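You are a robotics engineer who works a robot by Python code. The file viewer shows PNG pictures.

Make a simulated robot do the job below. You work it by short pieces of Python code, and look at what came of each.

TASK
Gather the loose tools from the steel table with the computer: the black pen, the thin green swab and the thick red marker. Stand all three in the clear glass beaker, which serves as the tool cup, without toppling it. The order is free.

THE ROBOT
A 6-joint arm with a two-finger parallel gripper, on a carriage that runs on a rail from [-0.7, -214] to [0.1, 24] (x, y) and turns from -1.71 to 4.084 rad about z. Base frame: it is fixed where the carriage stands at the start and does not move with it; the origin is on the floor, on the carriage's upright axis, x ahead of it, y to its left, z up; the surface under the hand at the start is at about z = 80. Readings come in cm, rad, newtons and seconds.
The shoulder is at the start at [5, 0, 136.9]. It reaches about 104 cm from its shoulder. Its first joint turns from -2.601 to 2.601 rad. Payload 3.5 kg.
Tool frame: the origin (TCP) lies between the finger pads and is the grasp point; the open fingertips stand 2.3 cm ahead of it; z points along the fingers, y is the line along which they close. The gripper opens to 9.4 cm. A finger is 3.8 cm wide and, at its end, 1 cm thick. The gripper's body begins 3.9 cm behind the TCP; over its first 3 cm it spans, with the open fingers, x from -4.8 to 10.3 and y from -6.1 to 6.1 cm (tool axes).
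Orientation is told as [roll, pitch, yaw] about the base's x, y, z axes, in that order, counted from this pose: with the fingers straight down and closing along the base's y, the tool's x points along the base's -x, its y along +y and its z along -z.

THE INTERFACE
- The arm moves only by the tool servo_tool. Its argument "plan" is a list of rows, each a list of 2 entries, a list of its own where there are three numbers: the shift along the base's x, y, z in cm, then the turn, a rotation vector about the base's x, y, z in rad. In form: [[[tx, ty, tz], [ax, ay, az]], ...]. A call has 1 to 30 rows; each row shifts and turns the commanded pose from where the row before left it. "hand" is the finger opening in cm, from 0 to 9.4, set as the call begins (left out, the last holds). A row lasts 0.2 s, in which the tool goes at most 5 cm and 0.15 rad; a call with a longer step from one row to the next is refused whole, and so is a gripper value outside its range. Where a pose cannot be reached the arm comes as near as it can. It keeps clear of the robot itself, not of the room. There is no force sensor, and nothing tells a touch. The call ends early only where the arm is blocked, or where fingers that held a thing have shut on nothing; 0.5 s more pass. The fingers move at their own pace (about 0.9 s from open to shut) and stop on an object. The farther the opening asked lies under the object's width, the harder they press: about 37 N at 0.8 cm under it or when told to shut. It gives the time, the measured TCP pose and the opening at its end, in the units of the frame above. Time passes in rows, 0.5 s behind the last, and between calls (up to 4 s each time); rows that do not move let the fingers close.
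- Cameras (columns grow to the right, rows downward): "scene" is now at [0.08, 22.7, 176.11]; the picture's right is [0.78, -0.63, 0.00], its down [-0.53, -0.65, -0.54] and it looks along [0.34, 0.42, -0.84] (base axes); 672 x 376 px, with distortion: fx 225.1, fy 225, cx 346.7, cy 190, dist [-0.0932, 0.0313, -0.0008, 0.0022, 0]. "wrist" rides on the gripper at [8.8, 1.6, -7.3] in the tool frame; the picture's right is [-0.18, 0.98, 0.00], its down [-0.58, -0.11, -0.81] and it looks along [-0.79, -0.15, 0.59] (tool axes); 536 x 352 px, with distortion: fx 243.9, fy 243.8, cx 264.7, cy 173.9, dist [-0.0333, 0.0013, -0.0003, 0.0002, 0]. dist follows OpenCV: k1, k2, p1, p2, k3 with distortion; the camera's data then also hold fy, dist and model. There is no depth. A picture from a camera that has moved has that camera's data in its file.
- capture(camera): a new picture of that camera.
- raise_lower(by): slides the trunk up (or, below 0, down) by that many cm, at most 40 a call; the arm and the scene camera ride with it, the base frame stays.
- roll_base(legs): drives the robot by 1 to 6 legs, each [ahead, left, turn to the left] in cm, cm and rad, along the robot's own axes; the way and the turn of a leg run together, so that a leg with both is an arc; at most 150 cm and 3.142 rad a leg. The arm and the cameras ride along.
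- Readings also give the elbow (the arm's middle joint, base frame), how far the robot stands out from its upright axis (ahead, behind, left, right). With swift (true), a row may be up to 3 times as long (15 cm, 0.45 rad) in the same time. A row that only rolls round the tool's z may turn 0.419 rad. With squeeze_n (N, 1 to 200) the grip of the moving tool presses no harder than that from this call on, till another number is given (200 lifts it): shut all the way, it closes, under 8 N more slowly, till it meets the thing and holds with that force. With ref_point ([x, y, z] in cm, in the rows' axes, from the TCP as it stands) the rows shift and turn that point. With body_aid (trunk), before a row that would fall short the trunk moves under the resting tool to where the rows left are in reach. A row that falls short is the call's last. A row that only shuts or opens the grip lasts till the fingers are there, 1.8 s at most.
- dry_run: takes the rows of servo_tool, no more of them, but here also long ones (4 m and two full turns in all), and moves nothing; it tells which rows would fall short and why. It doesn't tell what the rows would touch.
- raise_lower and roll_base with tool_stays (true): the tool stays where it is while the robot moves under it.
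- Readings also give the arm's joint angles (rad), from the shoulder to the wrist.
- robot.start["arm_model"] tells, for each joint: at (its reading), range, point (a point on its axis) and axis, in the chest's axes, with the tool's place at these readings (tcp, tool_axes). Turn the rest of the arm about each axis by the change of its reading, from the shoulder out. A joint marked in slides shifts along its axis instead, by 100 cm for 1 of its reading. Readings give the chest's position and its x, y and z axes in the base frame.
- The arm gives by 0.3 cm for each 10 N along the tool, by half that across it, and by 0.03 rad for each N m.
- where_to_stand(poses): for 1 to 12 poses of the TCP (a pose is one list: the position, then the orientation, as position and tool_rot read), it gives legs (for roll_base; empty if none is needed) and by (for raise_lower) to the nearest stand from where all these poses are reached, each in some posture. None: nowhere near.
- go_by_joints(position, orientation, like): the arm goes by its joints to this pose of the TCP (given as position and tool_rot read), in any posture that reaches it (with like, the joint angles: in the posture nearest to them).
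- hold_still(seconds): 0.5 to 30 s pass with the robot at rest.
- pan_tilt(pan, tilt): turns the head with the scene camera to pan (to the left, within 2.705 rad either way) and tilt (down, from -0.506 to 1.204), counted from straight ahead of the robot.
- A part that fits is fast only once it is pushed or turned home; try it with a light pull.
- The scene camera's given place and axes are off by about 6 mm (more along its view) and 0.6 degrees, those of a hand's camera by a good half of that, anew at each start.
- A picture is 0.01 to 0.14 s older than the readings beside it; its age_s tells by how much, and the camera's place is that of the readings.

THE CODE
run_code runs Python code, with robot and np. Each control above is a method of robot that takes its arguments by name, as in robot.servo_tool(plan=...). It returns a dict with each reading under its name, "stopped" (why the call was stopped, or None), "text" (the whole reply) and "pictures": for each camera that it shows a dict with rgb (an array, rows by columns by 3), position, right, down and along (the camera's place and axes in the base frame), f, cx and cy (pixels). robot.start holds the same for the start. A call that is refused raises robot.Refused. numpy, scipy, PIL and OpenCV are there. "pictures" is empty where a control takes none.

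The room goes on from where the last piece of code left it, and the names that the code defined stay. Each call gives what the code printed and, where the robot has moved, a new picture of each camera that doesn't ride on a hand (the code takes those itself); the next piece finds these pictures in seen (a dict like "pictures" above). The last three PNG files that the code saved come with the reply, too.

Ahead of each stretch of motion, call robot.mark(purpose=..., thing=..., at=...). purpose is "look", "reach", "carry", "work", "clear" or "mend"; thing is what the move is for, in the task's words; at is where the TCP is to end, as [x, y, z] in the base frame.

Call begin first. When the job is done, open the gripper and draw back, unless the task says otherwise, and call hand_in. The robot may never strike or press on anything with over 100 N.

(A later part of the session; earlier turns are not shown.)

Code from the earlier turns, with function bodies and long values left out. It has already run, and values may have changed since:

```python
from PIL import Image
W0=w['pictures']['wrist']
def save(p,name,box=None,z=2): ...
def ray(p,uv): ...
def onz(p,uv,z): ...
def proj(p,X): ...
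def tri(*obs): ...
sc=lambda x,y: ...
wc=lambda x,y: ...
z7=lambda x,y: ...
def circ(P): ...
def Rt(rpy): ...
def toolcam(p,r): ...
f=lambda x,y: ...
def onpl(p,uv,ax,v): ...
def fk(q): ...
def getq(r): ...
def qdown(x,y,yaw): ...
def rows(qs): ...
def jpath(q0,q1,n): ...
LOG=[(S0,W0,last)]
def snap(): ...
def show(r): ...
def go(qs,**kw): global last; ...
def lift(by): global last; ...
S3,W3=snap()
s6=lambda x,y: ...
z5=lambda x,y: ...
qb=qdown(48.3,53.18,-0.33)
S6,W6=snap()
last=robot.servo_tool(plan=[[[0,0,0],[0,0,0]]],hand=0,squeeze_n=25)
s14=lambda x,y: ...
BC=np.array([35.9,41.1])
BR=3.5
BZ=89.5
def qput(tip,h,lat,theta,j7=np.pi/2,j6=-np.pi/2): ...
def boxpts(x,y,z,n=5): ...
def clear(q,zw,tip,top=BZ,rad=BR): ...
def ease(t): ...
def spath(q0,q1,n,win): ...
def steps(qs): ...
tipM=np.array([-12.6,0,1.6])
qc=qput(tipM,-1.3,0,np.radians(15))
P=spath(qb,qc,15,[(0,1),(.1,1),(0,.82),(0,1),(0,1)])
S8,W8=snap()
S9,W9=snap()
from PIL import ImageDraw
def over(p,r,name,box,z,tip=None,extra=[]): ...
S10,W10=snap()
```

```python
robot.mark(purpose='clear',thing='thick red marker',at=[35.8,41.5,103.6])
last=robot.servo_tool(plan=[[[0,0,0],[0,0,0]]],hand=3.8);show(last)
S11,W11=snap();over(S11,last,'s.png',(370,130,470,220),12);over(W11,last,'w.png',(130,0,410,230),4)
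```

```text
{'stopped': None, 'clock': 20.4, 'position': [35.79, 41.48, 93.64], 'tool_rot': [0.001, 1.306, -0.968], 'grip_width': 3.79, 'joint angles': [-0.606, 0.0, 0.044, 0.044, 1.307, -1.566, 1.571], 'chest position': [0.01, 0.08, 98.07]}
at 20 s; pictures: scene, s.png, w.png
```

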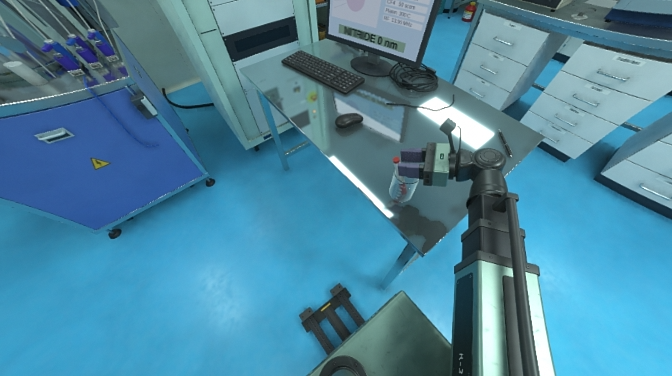

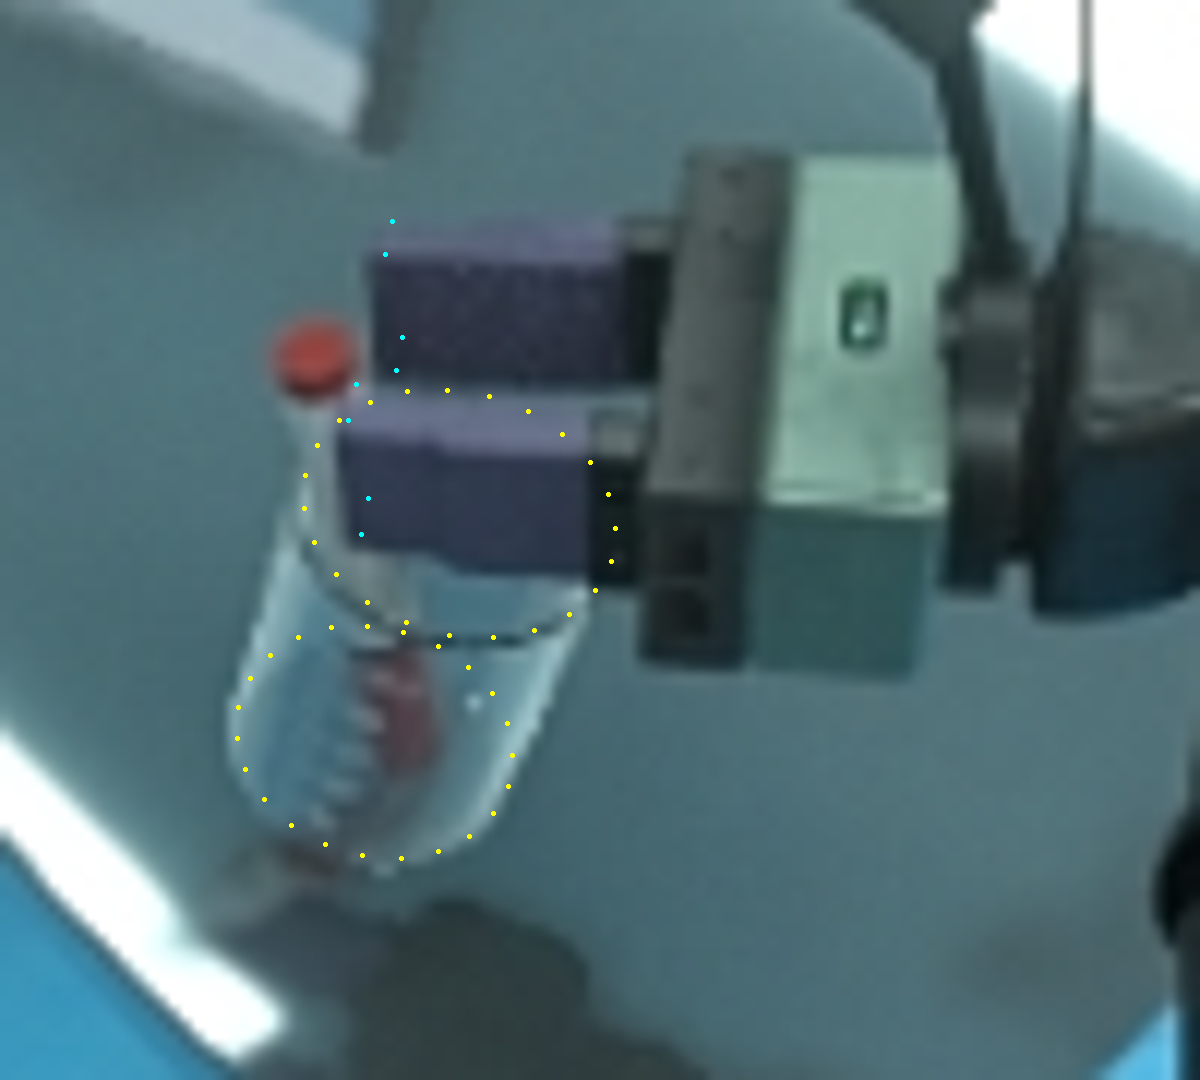

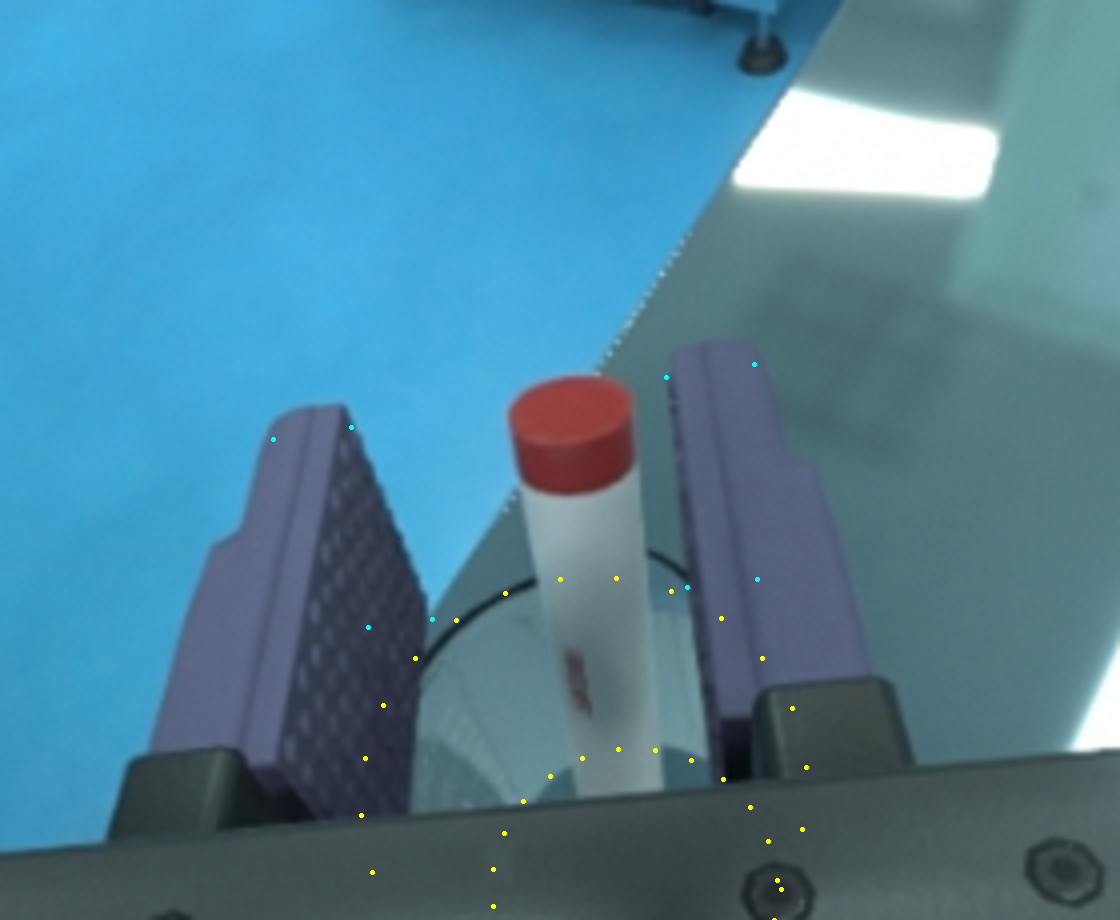

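```python
qd=qdown(77.3,27.5,0.825)
P=spath(qc,qd,20,[(0,1),(0,1),(0,1),(0,1),(0.05,1)])
print(qd,np.min([clear(q,106,np.array([0,0,1.]),top=94,rad=3.5)[0] for q in P],0),steps(P),robot.dry_run(plan=rows(P))['text']);assert steps(P)[1]<.15
lift(8)
S12,W12=snap()
robot.mark(purpose='reach',thing='black pen',at=[77.3,27.5,82.4])
go(P)
S13,W13=snap();save(W13,'w.png',z=2.5);over(S13,last,'s.png',(370,140,460,230),12);over(W12,LOG[-2][2],'w0.png',(130,0,410,230),3)
```

```text
[ 0.36 77.35  0.   -1.57 -0.46] [4.28 1.16 3.88] (np.float64(2.9747818607778918), np.float64(0.14642547091476824)) every row is in reach
{'stopped': None, 'clock': 21.9, 'position': [35.67, 41.63, 101.48], 'tool_rot': [0.001, 1.308, -0.968], 'grip_width': 3.79, 'joint angles': [-0.606, 0.0, 0.044, 0.044, 1.309, -1.566, 1.571], 'chest position': [-0.04, 0.04, 105.9]}
{'stopped': None, 'clock': 26.2, 'position': [77.37, 27.57, 88.83], 'tool_rot': [0.004, -0.001, 0.831], 'grip_width': 3.79, 'joint angles': [-0.363, 0.0, 0.187, 0.187, 0.003, -1.573, -0.468], 'chest position': [-0.04, 0.04, 105.88]}
at 26 s; pictures: scene, w.png, s.png, w0.png
```

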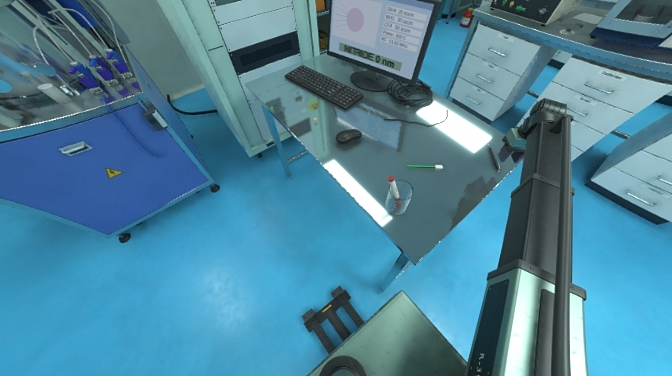

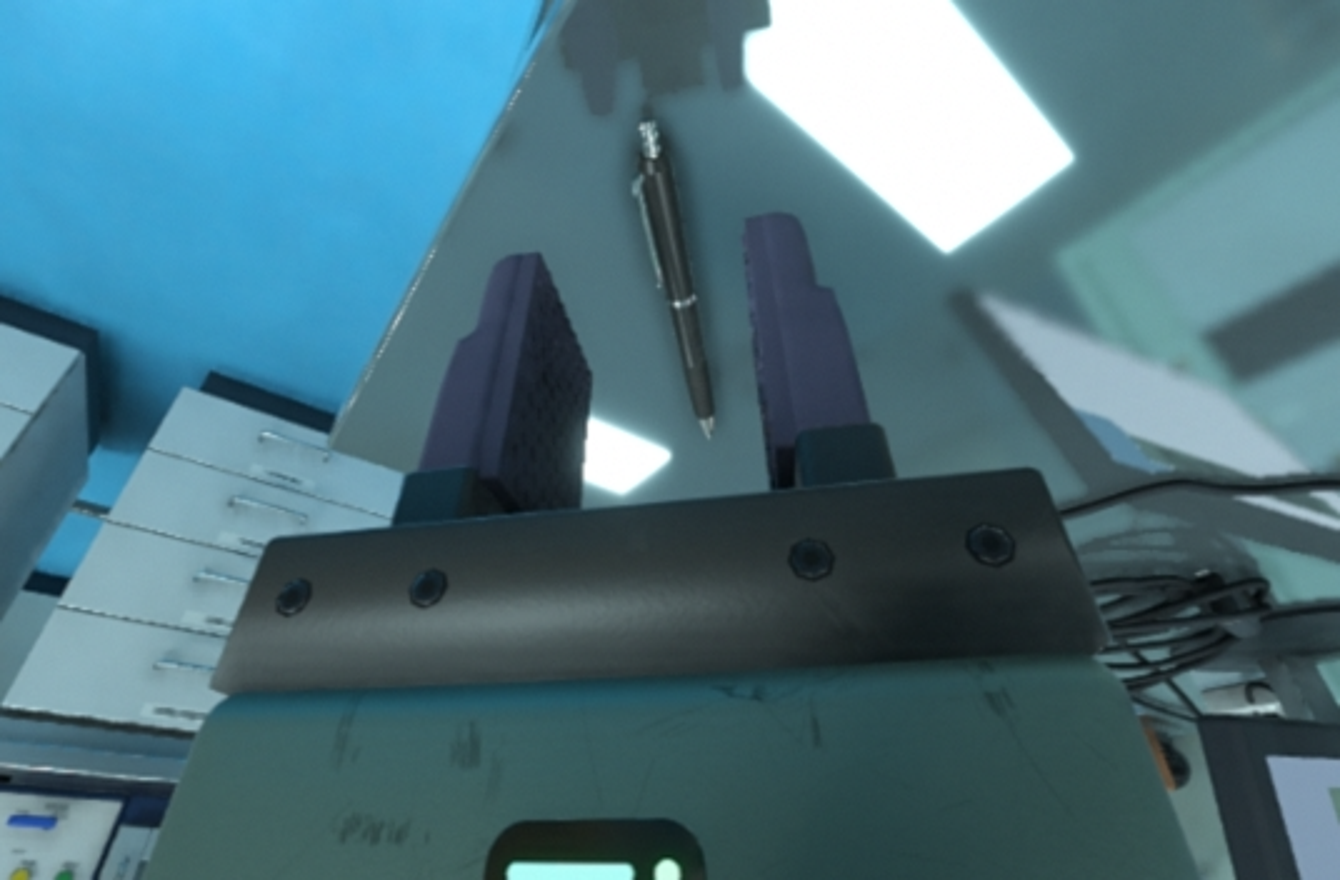

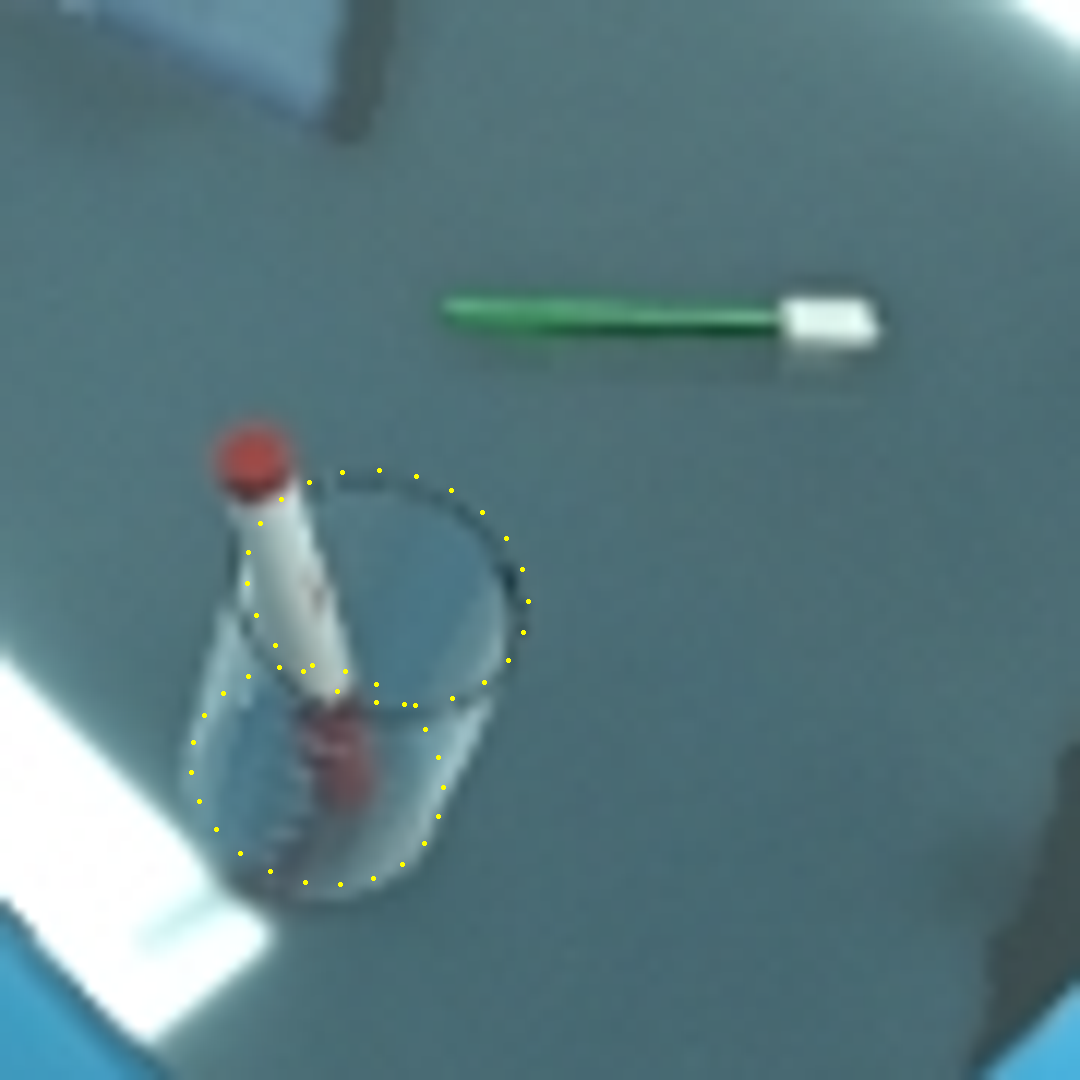

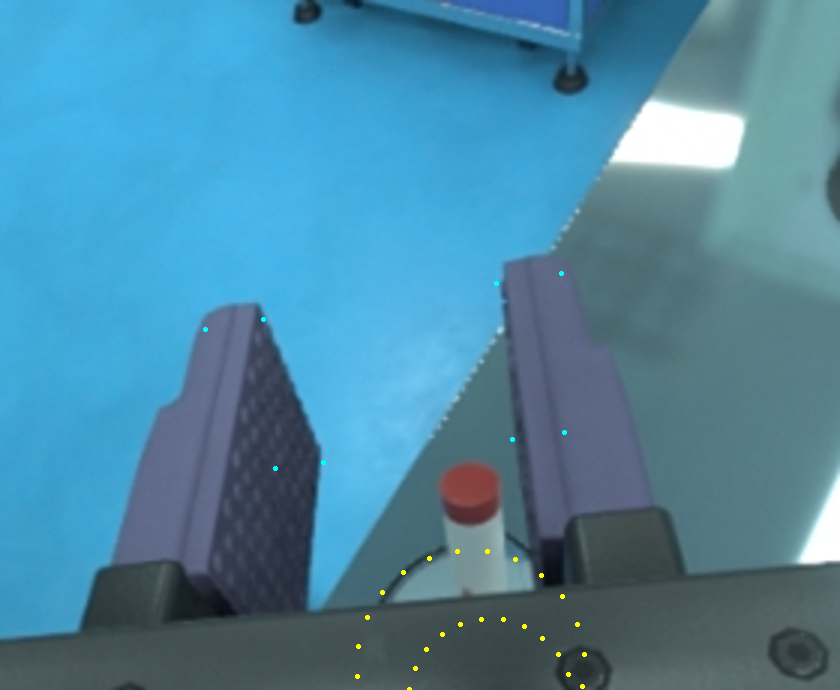

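```python
R=Rt(last['tool_rot']);t=np.array(last['position'])
for n,uv in dict(end=(648,122),barrel=(653,157),clip0=(637,180),clip1=(661,288),ringL=(671,303),ringR=(696,297),tip=(709,439)).items():
    X=onz(W13,wc(*uv),80.4);print(n,X,R.T@(X-t))
print(tri((W13,wc(709,439)),(W0,wc(717,453))),tri((W13,wc(648,122)),(W0,wc(630,421))))
print(S13['position'][2]-39.26)
save(W13,'w.png',(220,30,320,190),7)
```

```text
end [76.78 26.57 80.4 ] [ 1.14 -0.27  8.43]
barrel [77.47 27.24 80.4 ] [ 0.19 -0.33  8.43]
clip0 [78.28 27.28 80.4 ] [-0.39 -0.9   8.43]
clip1 [80.95 30.1  80.4 ] [-4.28 -0.97  8.43]
ringL [81.26 30.76 80.4 ] [-4.97 -0.76  8.43]
ringR [80.56 31.27 80.4 ] [-4.87  0.1   8.44]
tip [86.44 36.83 80.4 ] [-12.95  -0.49   8.44]
(array([86.27, 36.78, 80.1 ]), [0.34, 0.34]) (array([77.  , 26.71, 79.83]), [0.02, 0.02])
105.99000000000001
at 26 s; pictures: w.png
```

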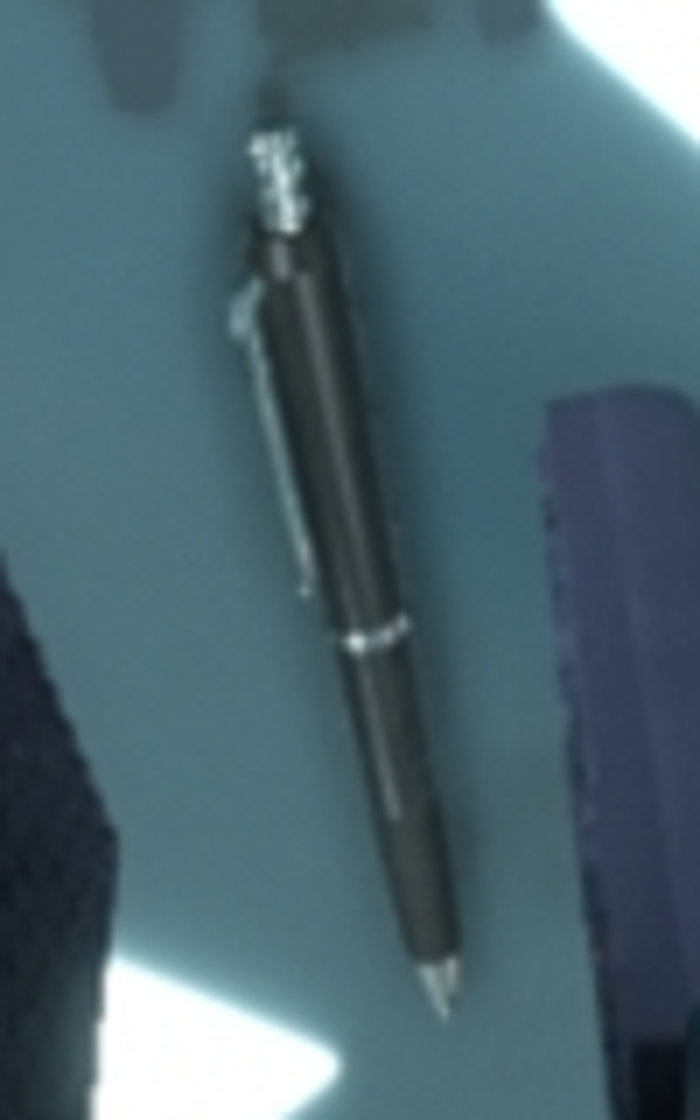

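```python
d=R@np.array([-0.9,-0.36,0]);qe=qdown(77.3+d[0],27.5+d[1],0.815)
robot.mark(purpose='reach',thing='black pen',at=[77.37+d[0],27.57+d[1],82.4])
go(jpath(qd,qe,2))
lift(-6.38)
S14,W14=snap();save(W14,'w.png',(130,0,410,230),5);print(S14['position'][2]-39.26)
```

```text
{'stopped': None, 'clock': 26.8, 'position': [78.27, 28.0, 88.75], 'tool_rot': [0.005, 0.001, 0.813], 'grip_width': 3.79, 'joint angles': [-0.365, 0.0, 0.192, 0.192, 0.003, -1.573, -0.45], 'chest position': [-0.04, 0.05, 105.88]}
{'stopped': 'the arm was blocked; the commanded pose is now the measured one', 'clock': 28.4, 'position': [78.23, 27.97, 82.37], 'tool_rot': [0.005, 0.001, 0.813], 'grip_width': 3.79, 'joint angles': [-0.365, 0.0, 0.192, 0.192, 0.003, -1.573, -0.449], 'chest position': [0.01, 0.03, 99.58]}
99.55000000000001
at 28 s; pictures: scene, w.png
```

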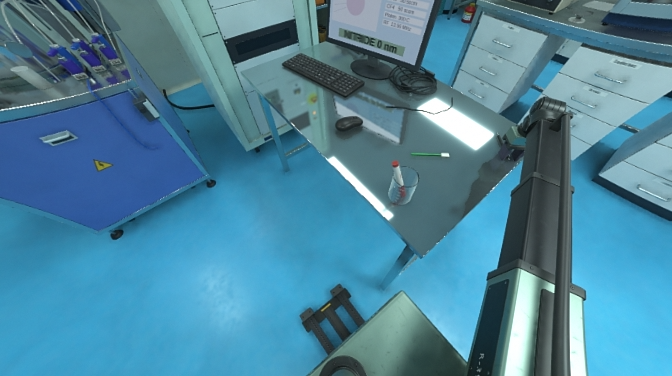

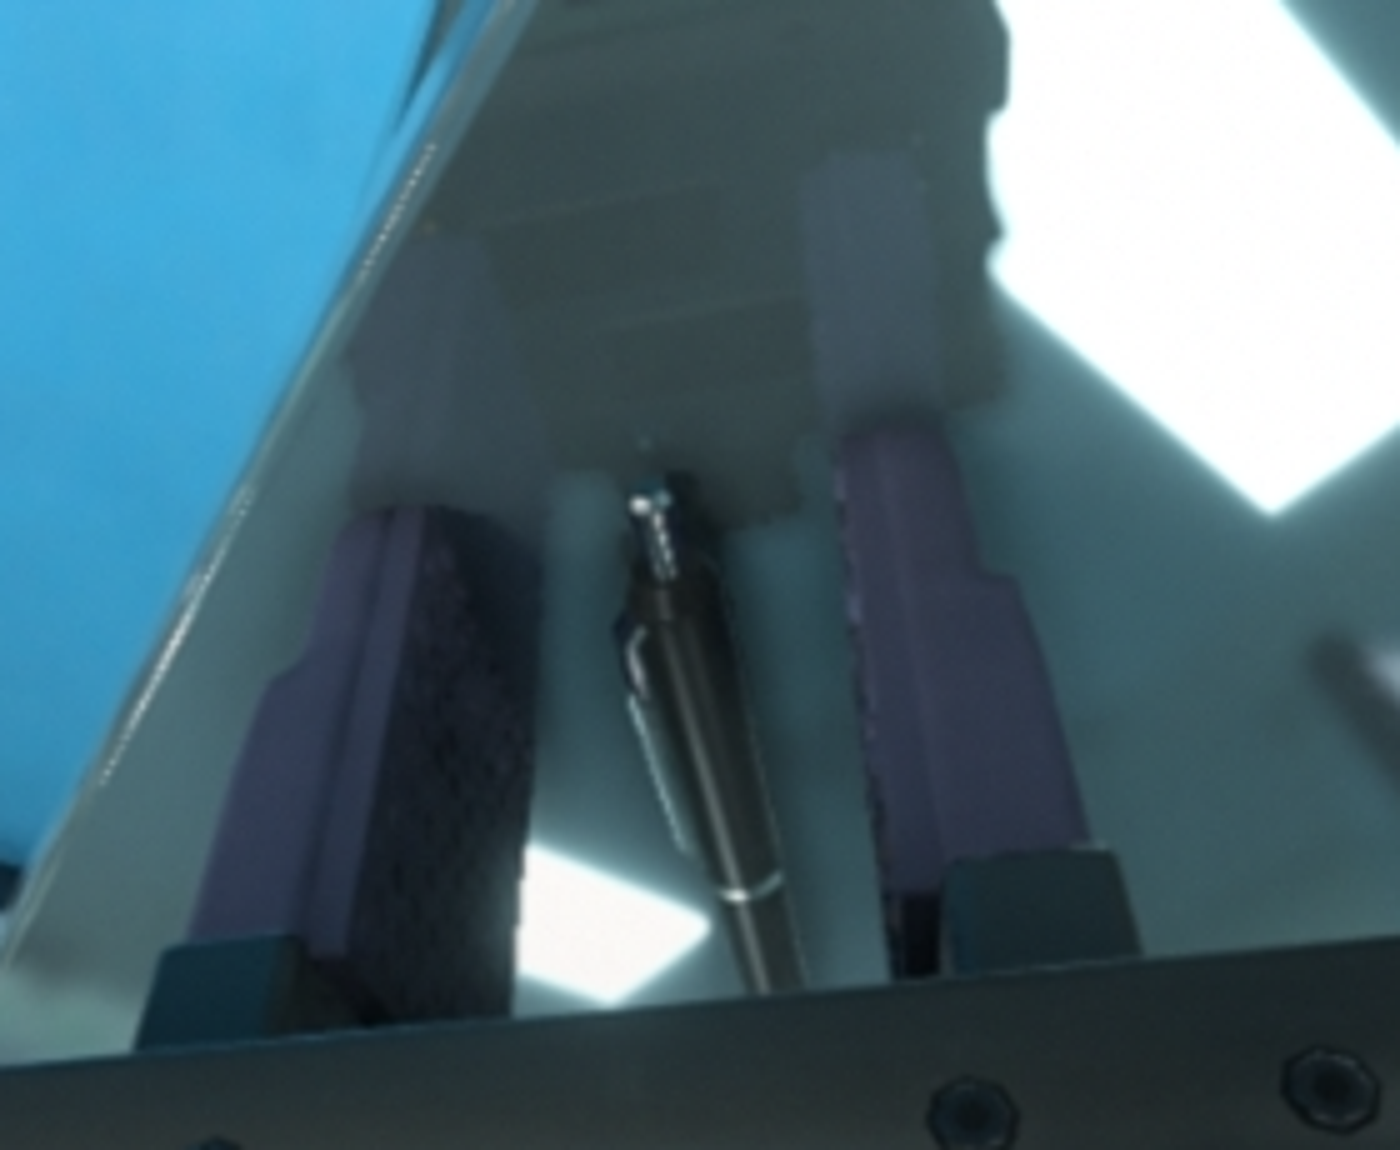

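```python
print(last['text']);print(LOG[3][2]['text'][:200])
T=toolcam(W14,last)
for real,mir in [((915,888),(800,160)),((335,953),(487,240))]:
    P_=onpl(T,z5(*real),0,2.0);Q=onpl(T,z5(*mir),0,2.0);print(P_,Q,(P_[2]+Q[2])/2)
print(W14['position'],W3['position'],W6['position'])
save(S14,'s.png',(330,80,672,376),4)
```

```text
clock: 28.4
position: [78.23, 27.97, 82.37]
tool_rot: [0.005, 0.001, 0.813]
grip_width: 3.79
joint angles: [-0.365, 0.0, 0.192, 0.192, 0.003, -1.573, -0.449]
elbow: [68.94, 24.55, 99.63]
trunk travel left (down, up): [-52.0, 45.0]
robot x, y, heading: [0.06, -0.03, -0.001]
stands out: [83.6, 28.7, 45.0, 235.1]
chest position: [0.01, 0.03, 99.58]
chest axes: [[1.0, 0.0, 0.0], [0.0, 1.0, 0.0], [0.0, 0.0, 1.0]]
head pan, tilt: [0.894, 0.997]
stopped: the arm was blocked; the commanded pose is now the measured one
clock: 7.1
position: [43.94, 57.34, 82.34]
tool_rot: [0.0, 0.0, -0.048]
grip_width: 4.96
joint angles: [-0.974, 0.0, 0.147, 0.147, 0.0, -1.571, 1.023]
elbow: [38.35, 49.19, 99.38]
trunk travel left (d
[ 2.    1.88 -2.71] [2.   1.76 7.89] 2.58994932261612
[ 2.   -2.17 -2.75] [ 2.   -2.05  7.36] 2.3052650294852484
[71.17 22.67 89.74] [35.44 59.5  89.68] [40.77 57.62 89.91]
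at 28 s; pictures: s.png
```

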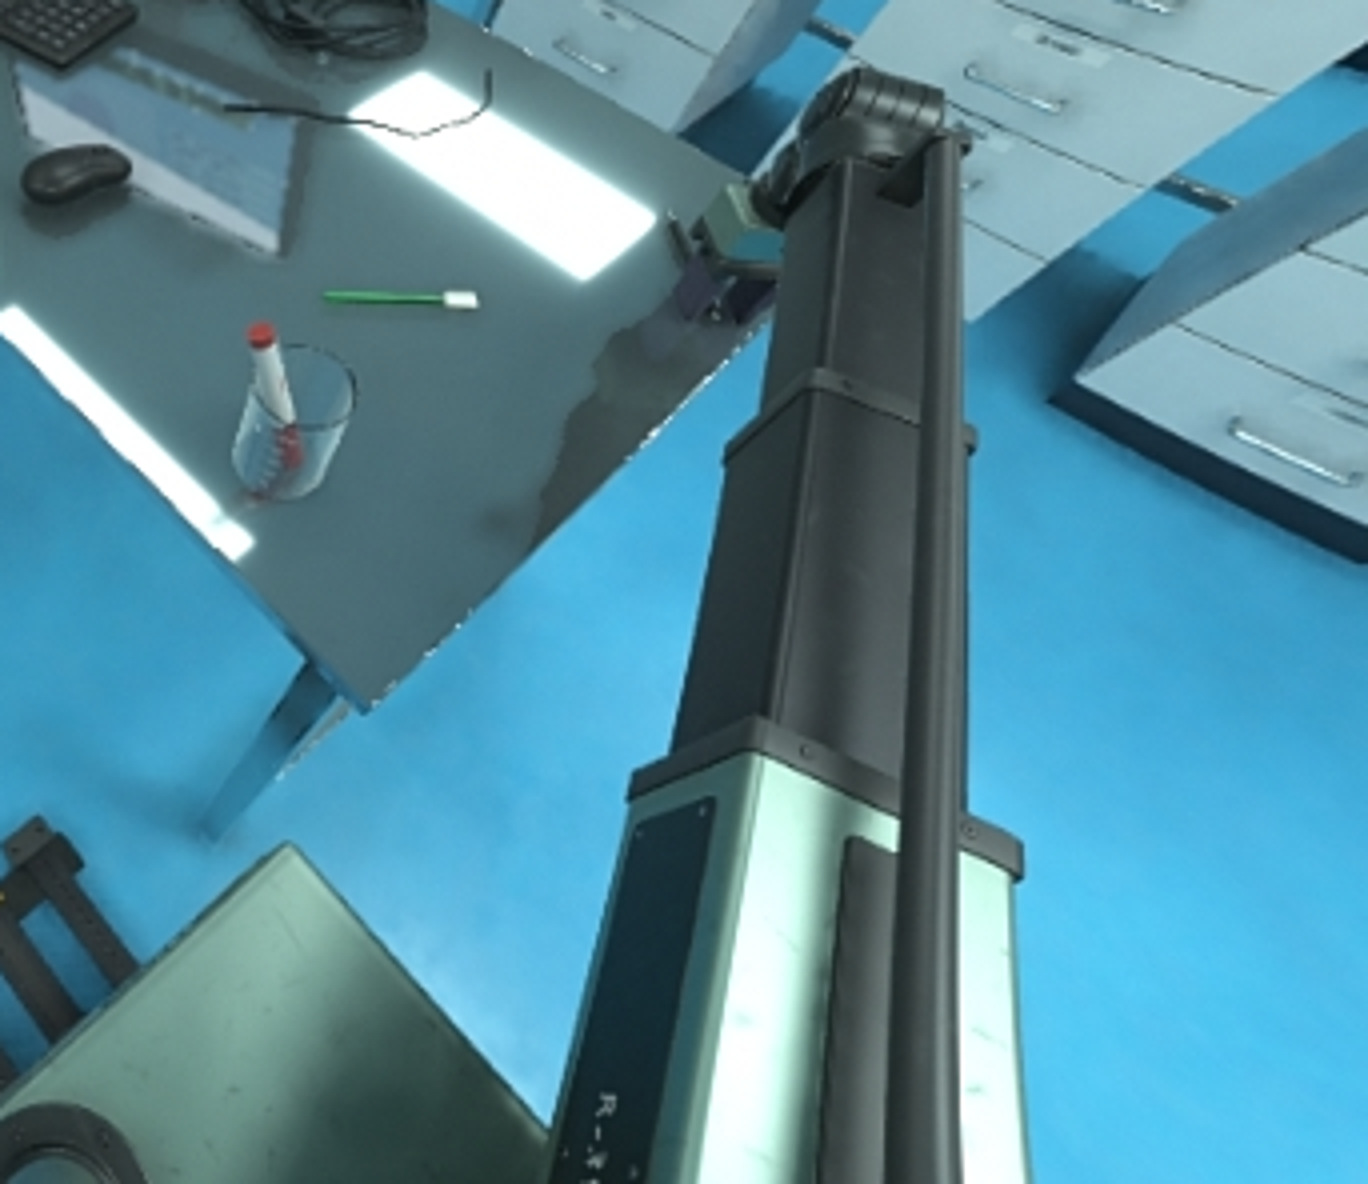

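```python
last=robot.servo_tool(plan=[[[0,0,0],[0,0,0]]],hand=0,squeeze_n=20);show(last)
S15,W15=snap();over(W15,last,'w.png',(130,0,410,230),5,np.array([-12.2,0,1.85]))
# marker in beaker coordinates (h: away from hand, lat: away from robot)
U=np.array([-np.sin(qc[0]),np.cos(qc[0])]);N=np.array([U[1],-U[0]])
hl=lambda X:np.array([(X[:2]-BC)@U,(X[:2]-BC)@N,X[2]])
zz=lambda box,z:(lambda x,y:(box[0]+(x+.5)/z-.5,box[1]+(y+.5)/z-.5))
a=zz((370,140),12);b=zz((130,0),4);c=zz((130,0),3)
top=tri((W11,b(571,410)),(W12,c(470,485)),(S13,np.add(a(253,457),(1,-1))));print(top,hl(top[0]))
print('foot',hl(onz(S13,np.add(a(345,780),(.8,-1)),80.7)))
for zr in (89,89.5): print([hl(onz(W11,b(*p),zr)) for p in [(425,662),(470,610),(535,580),(650,552),(688,575)]],[hl(onz(W10,c(*p),zr)) for p in [(550,453),(595,500),(617,578)]])
over(S15,last,'s.png',(375,150,435,215),16)
```

```text
{'stopped': 'stopped in row 1: the arm was blocked; the commanded pose is now the measured one', 'clock': 29.8, 'position': [78.36, 27.93, 82.27], 'tool_rot': [-0.002, 0.0, 0.813], 'grip_width': 1.94, 'joint angles': [-0.365, 0.0, 0.192, 0.192, -0.002, -1.571, -0.45], 'chest position': [-0.02, -0.05, 99.49]}
tip [86.75 36.79 80.42]
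(array([34.22, 44.77, 93.17]), [0.08, 0.16, 0.24]) [ 3.97  0.71 93.17]
foot [-0.93 -0.   80.7 ]
[array([ 2.5 , -2.54, 89.  ]), array([ 3.39, -1.72, 89.  ]), array([ 3.81, -0.53, 89.  ]), array([ 4.06,  1.51, 89.  ]), array([ 3.52,  2.11, 89.  ])] [array([ 2.96,  2.81, 89.  ]), array([ 1.72,  3.63, 89.  ]), array([-0.05,  3.84, 89.  ])]
[array([ 2.27, -2.4 , 89.5 ]), array([ 3.13, -1.6 , 89.5 ]), array([ 3.54, -0.45, 89.5 ]), array([ 3.78,  1.53, 89.5 ]), array([ 3.26,  2.1 , 89.5 ])] [array([ 2.72,  2.78, 89.5 ]), array([ 1.52,  3.58, 89.5 ]), array([-0.19,  3.78, 89.5 ])]
at 30 s; pictures: scene, w.png, s.png
```

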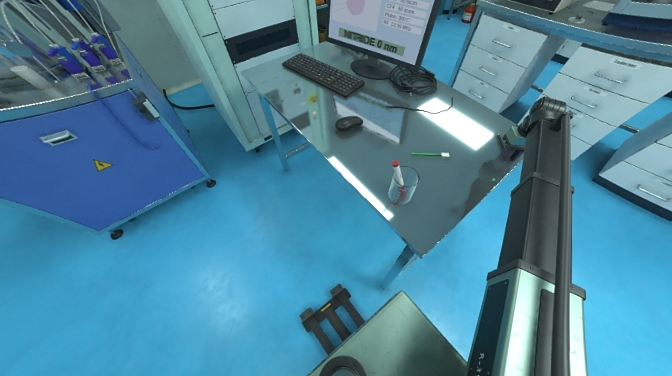

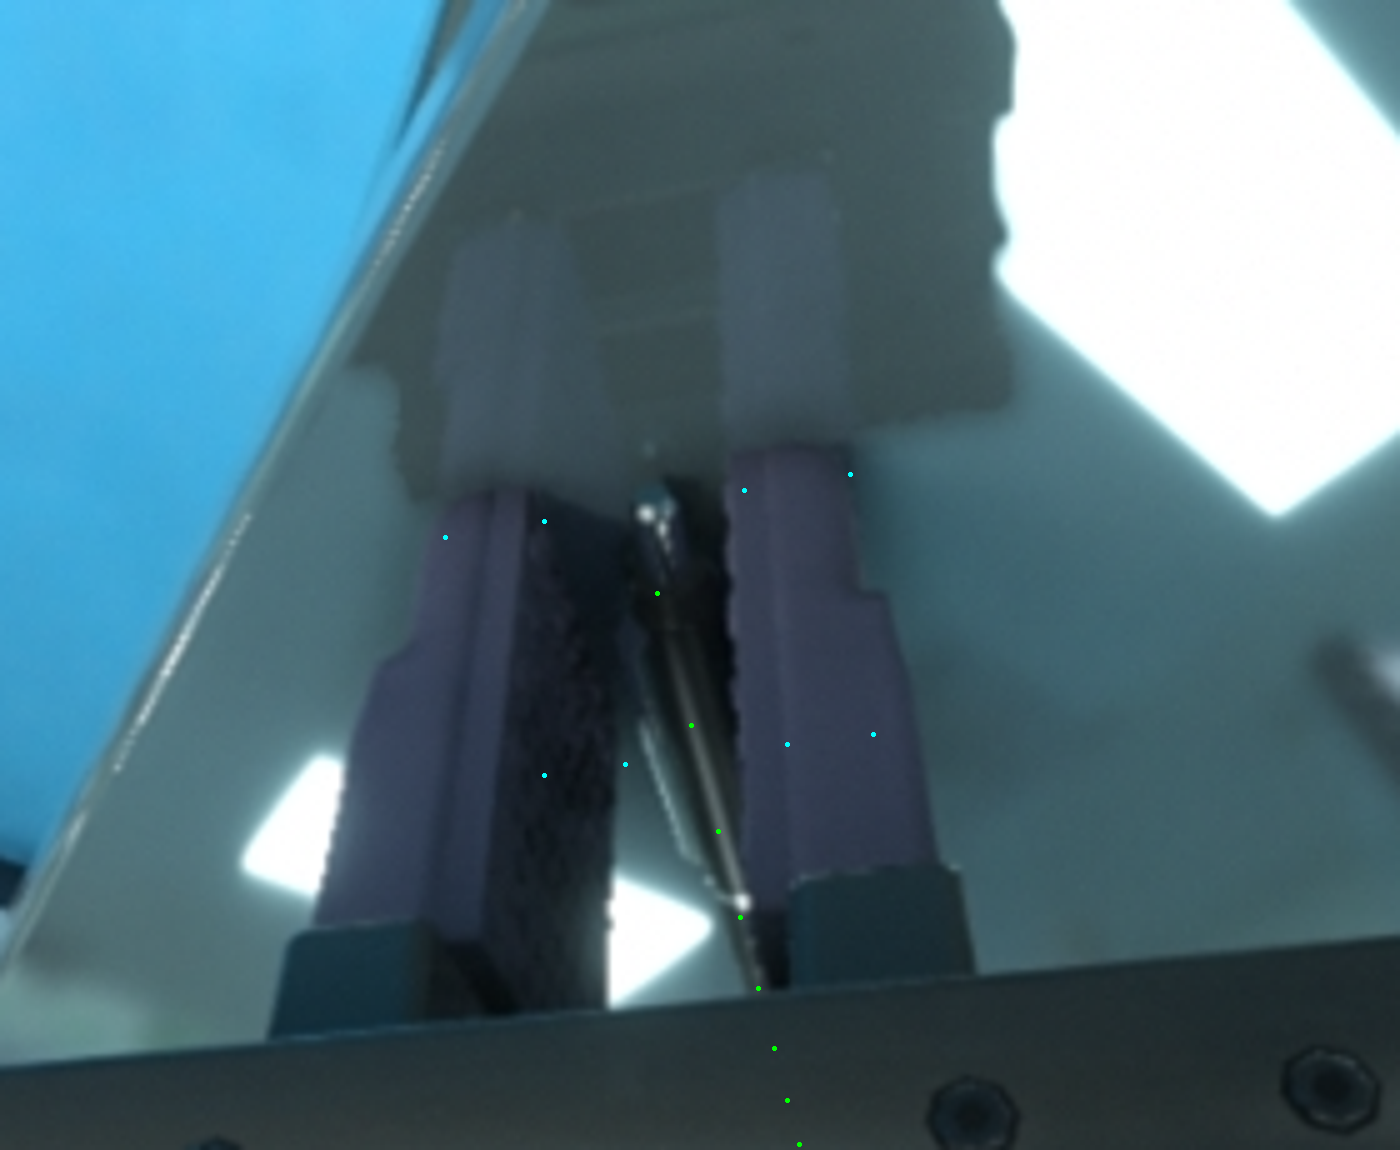

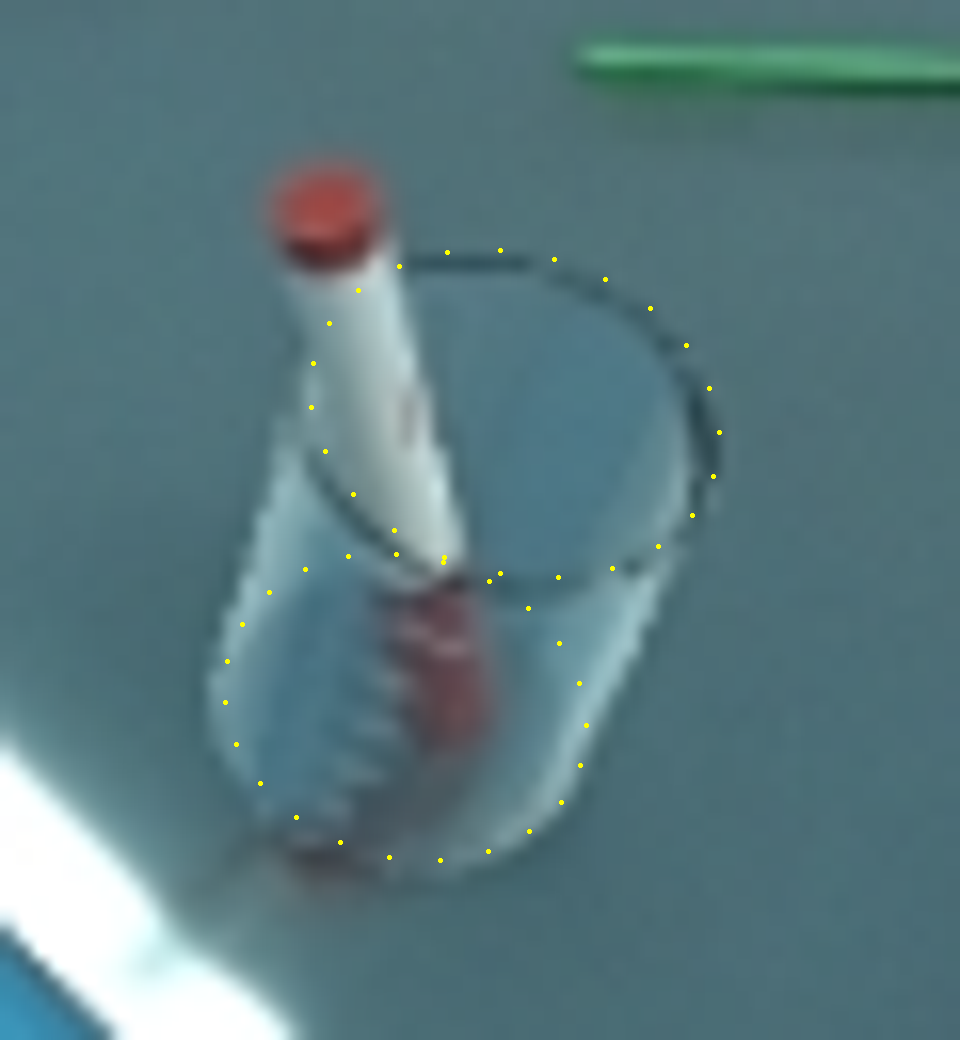

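```python
print(S15['position'][2]-39.26,W15['position'])
robot.mark(purpose='mend',thing='black pen',at=[78.3,27.95,82.5])
lift(0.2)
S16,W16=snap();print(S16['position'][2]-39.26,W16['position'])
if last['stopped'] is None:
    robot.mark(purpose='reach',thing='black pen',at=[78.3,27.95,82.5])
    last=robot.servo_tool(plan=[[[0,0,0],[0,0,0]]],hand=0,squeeze_n=20);show(last)
S16,W16=snap();print(S16['position'][2]-39.26,W16['position']);save(W16,'w.png',(130,0,410,230),5)
```

```text
99.46000000000001 [71.04 22.62 89.62]
{'stopped': None, 'clock': 30.6, 'position': [78.22, 27.91, 82.57], 'tool_rot': [-0.002, 0.0, 0.813], 'grip_width': 2.03, 'joint angles': [-0.365, 0.0, 0.192, 0.192, -0.002, -1.571, -0.449], 'chest position': [0.0, -0.03, 99.62]}
99.69 [71.01 22.73 89.75]
{'stopped': None, 'clock': 32.0, 'position': [78.22, 27.91, 82.56], 'tool_rot': [-0.002, 0.0, 0.813], 'grip_width': 1.09, 'joint angles': [-0.365, 0.0, 0.192, 0.192, -0.002, -1.571, -0.449], 'chest position': [0.01, -0.03, 99.61]}
99.69 [71.01 22.72 89.74]
at 32 s; pictures: scene, w.png
```

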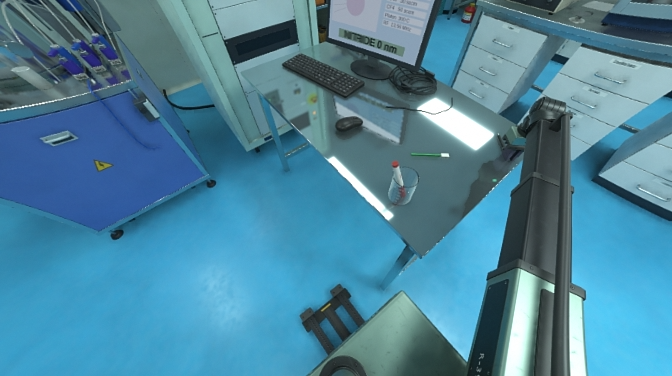

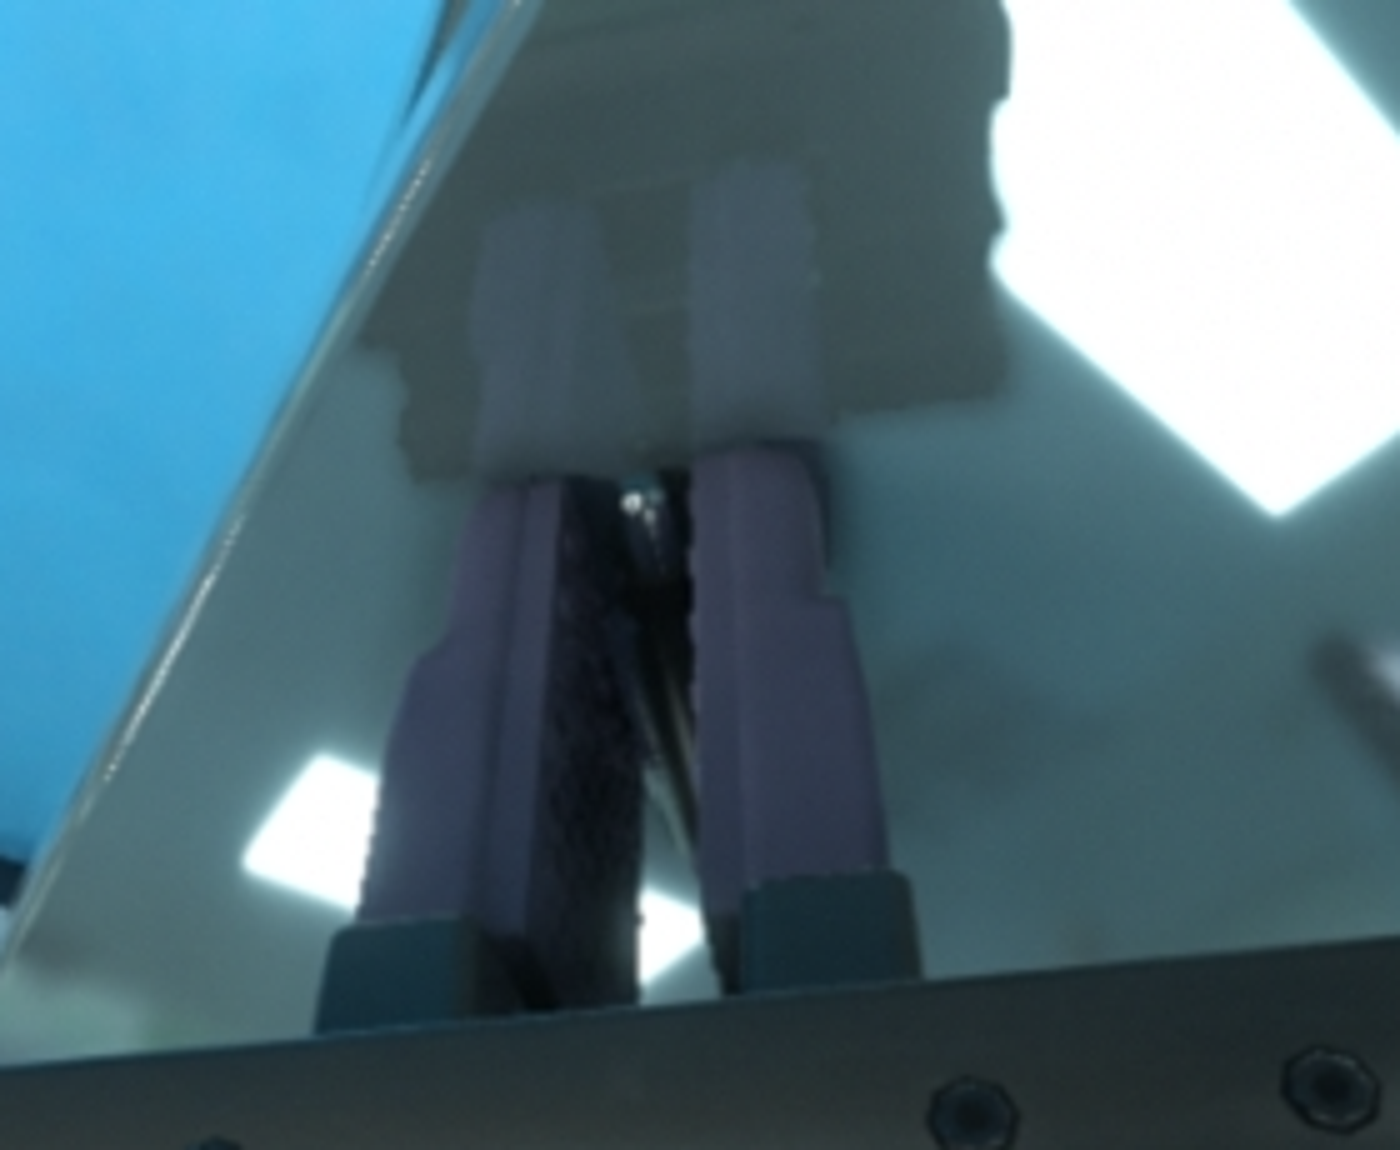

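```python
tipP=np.array([-12.2,0,2.0]);qf=qput(tipP,-1.35,-1.7,np.radians(13));print(qe,getq(last),qf)
P=spath(qe,qf,22,[(0,1),(0,1),(0,.88),(0,1),(0,.95)])
print(np.min([clear(q,109.7,tipP)[0] for q in P],0),steps(P),robot.dry_run(plan=rows(P))['text']);assert steps(P)[1]<.15
robot.mark(purpose='carry',thing='black pen',at=[*fk(qf)[0][:2],93.0])
lift(10)
S17,W17=snap();save(W17,'w0.png',(130,0,410,230),3)
assert last['grip_width']>0.7 and last['stopped'] is None
go(P)
S18,W18=snap();over(W18,last,'w.png',(130,0,410,230),3,tipP);over(S18,last,'s.png',(370,140,460,230),12,tipP)
```

```text
[ 0.36 78.32  0.   -1.57 -0.45] [ 0.36 78.4  -0.   -1.57 -0.45] [ 0.58 46.72  1.34 -1.57  1.57]
[ 3.89 10.   11.16] (np.float64(2.8931126475618534), np.float64(0.14141151977941074)) every row is in reach
{'stopped': None, 'clock': 33.5, 'position': [78.18, 27.91, 92.61], 'tool_rot': [-0.002, 0.0, 0.813], 'grip_width': 1.09, 'joint angles': [-0.365, 0.0, 0.192, 0.192, -0.002, -1.571, -0.449], 'chest position': [0.0, -0.01, 109.76]}
{'stopped': None, 'clock': 38.4, 'position': [34.93, 39.84, 105.88], 'tool_rot': [-0.001, 1.345, -0.986], 'grip_width': 1.09, 'joint angles': [-0.583, 0.0, 0.035, 0.035, 1.346, -1.574, 1.571], 'chest position': [-0.03, 0.09, 109.7]}
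tip [35.36 39.19 93.54]
tip [35.36 39.19 93.54]
at 38 s; pictures: scene, w0.png, w.png, s.png
```

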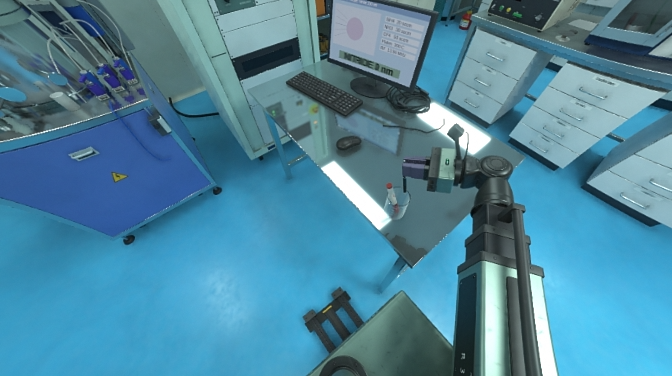

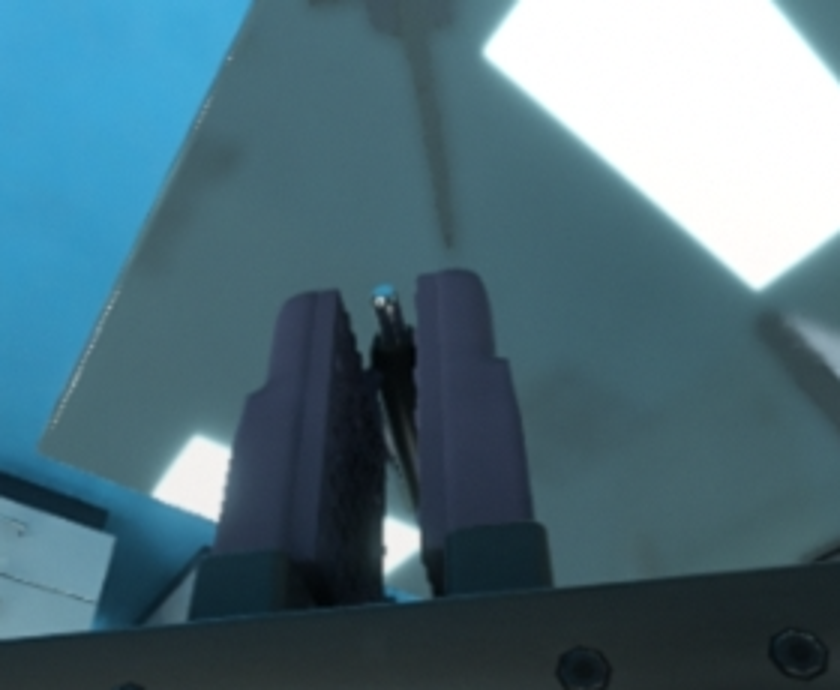

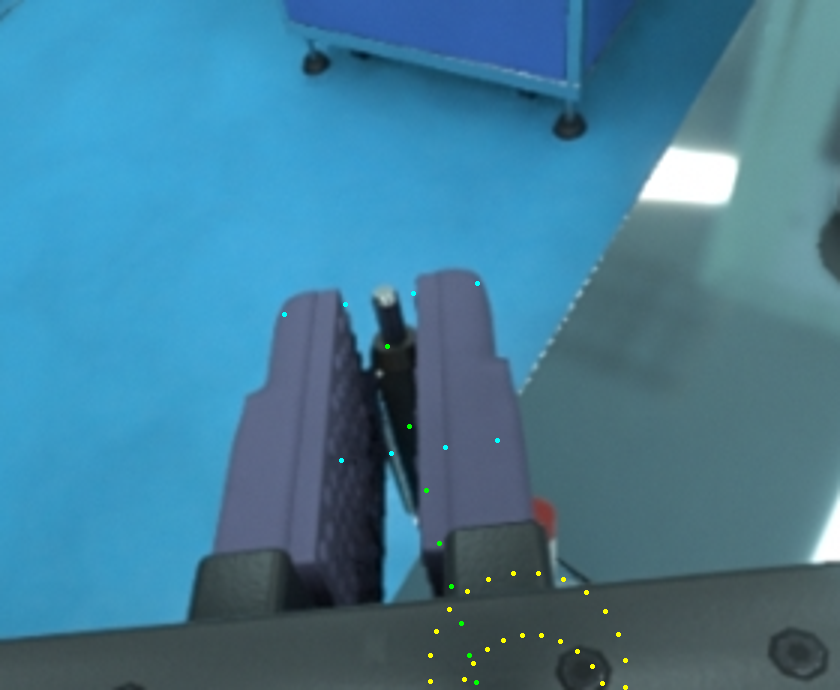

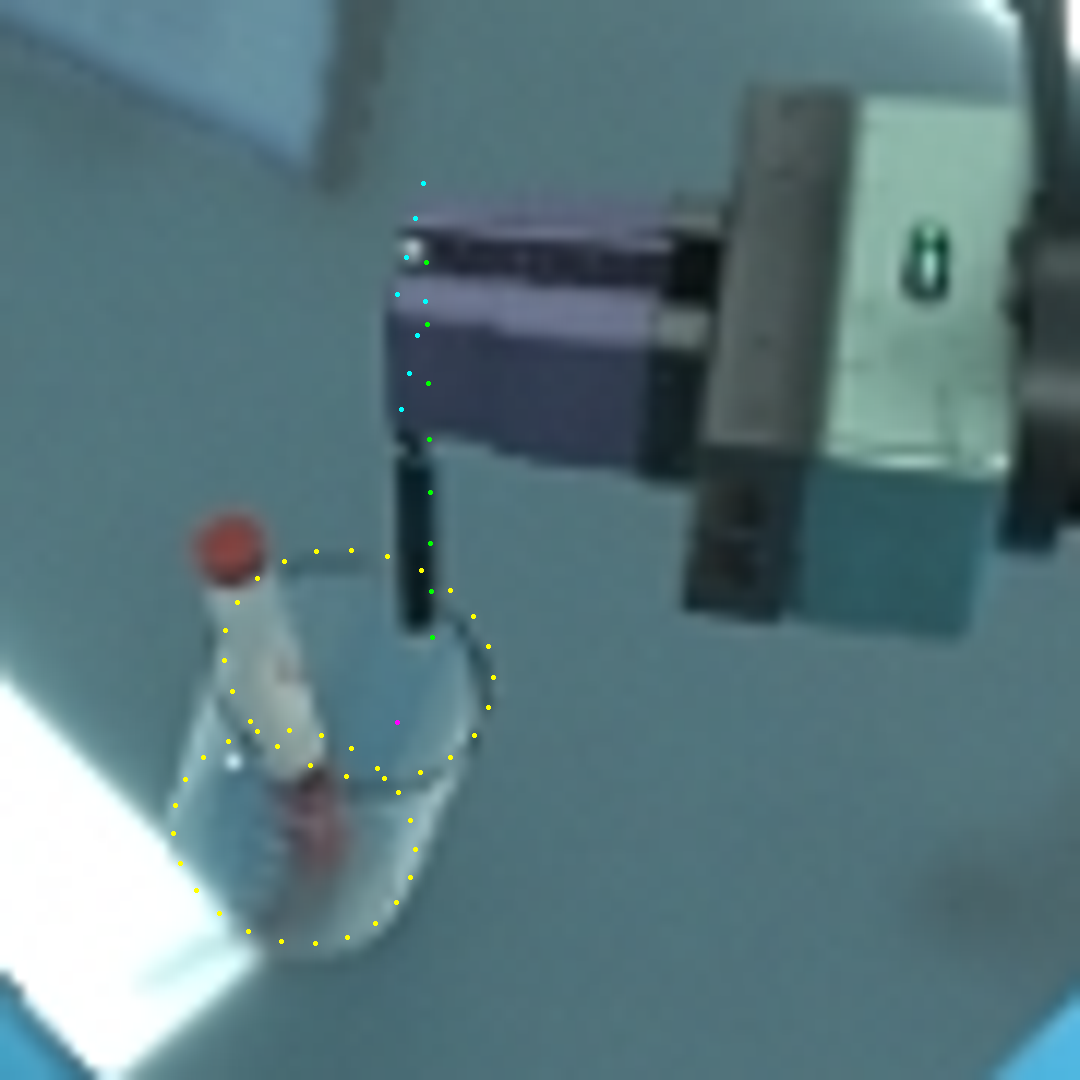

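```python
lift(-12.7)
S19,W19=snap();over(W19,last,'w.png',(130,0,410,230),4,tipP);over(S19,last,'s.png',(370,130,470,220),12,tipP)
```

```text
{'stopped': None, 'clock': 40.3, 'position': [34.84, 39.66, 93.17], 'tool_rot': [-0.001, 1.344, -0.99], 'grip_width': 1.09, 'joint angles': [-0.583, 0.0, 0.033, 0.033, 1.344, -1.571, 1.571], 'chest position': [-0.11, 0.06, 97.01]}
tip [35.27 38.99 80.83]
tip [35.27 38.99 80.83]
at 40 s; pictures: scene, w.png, s.png
```

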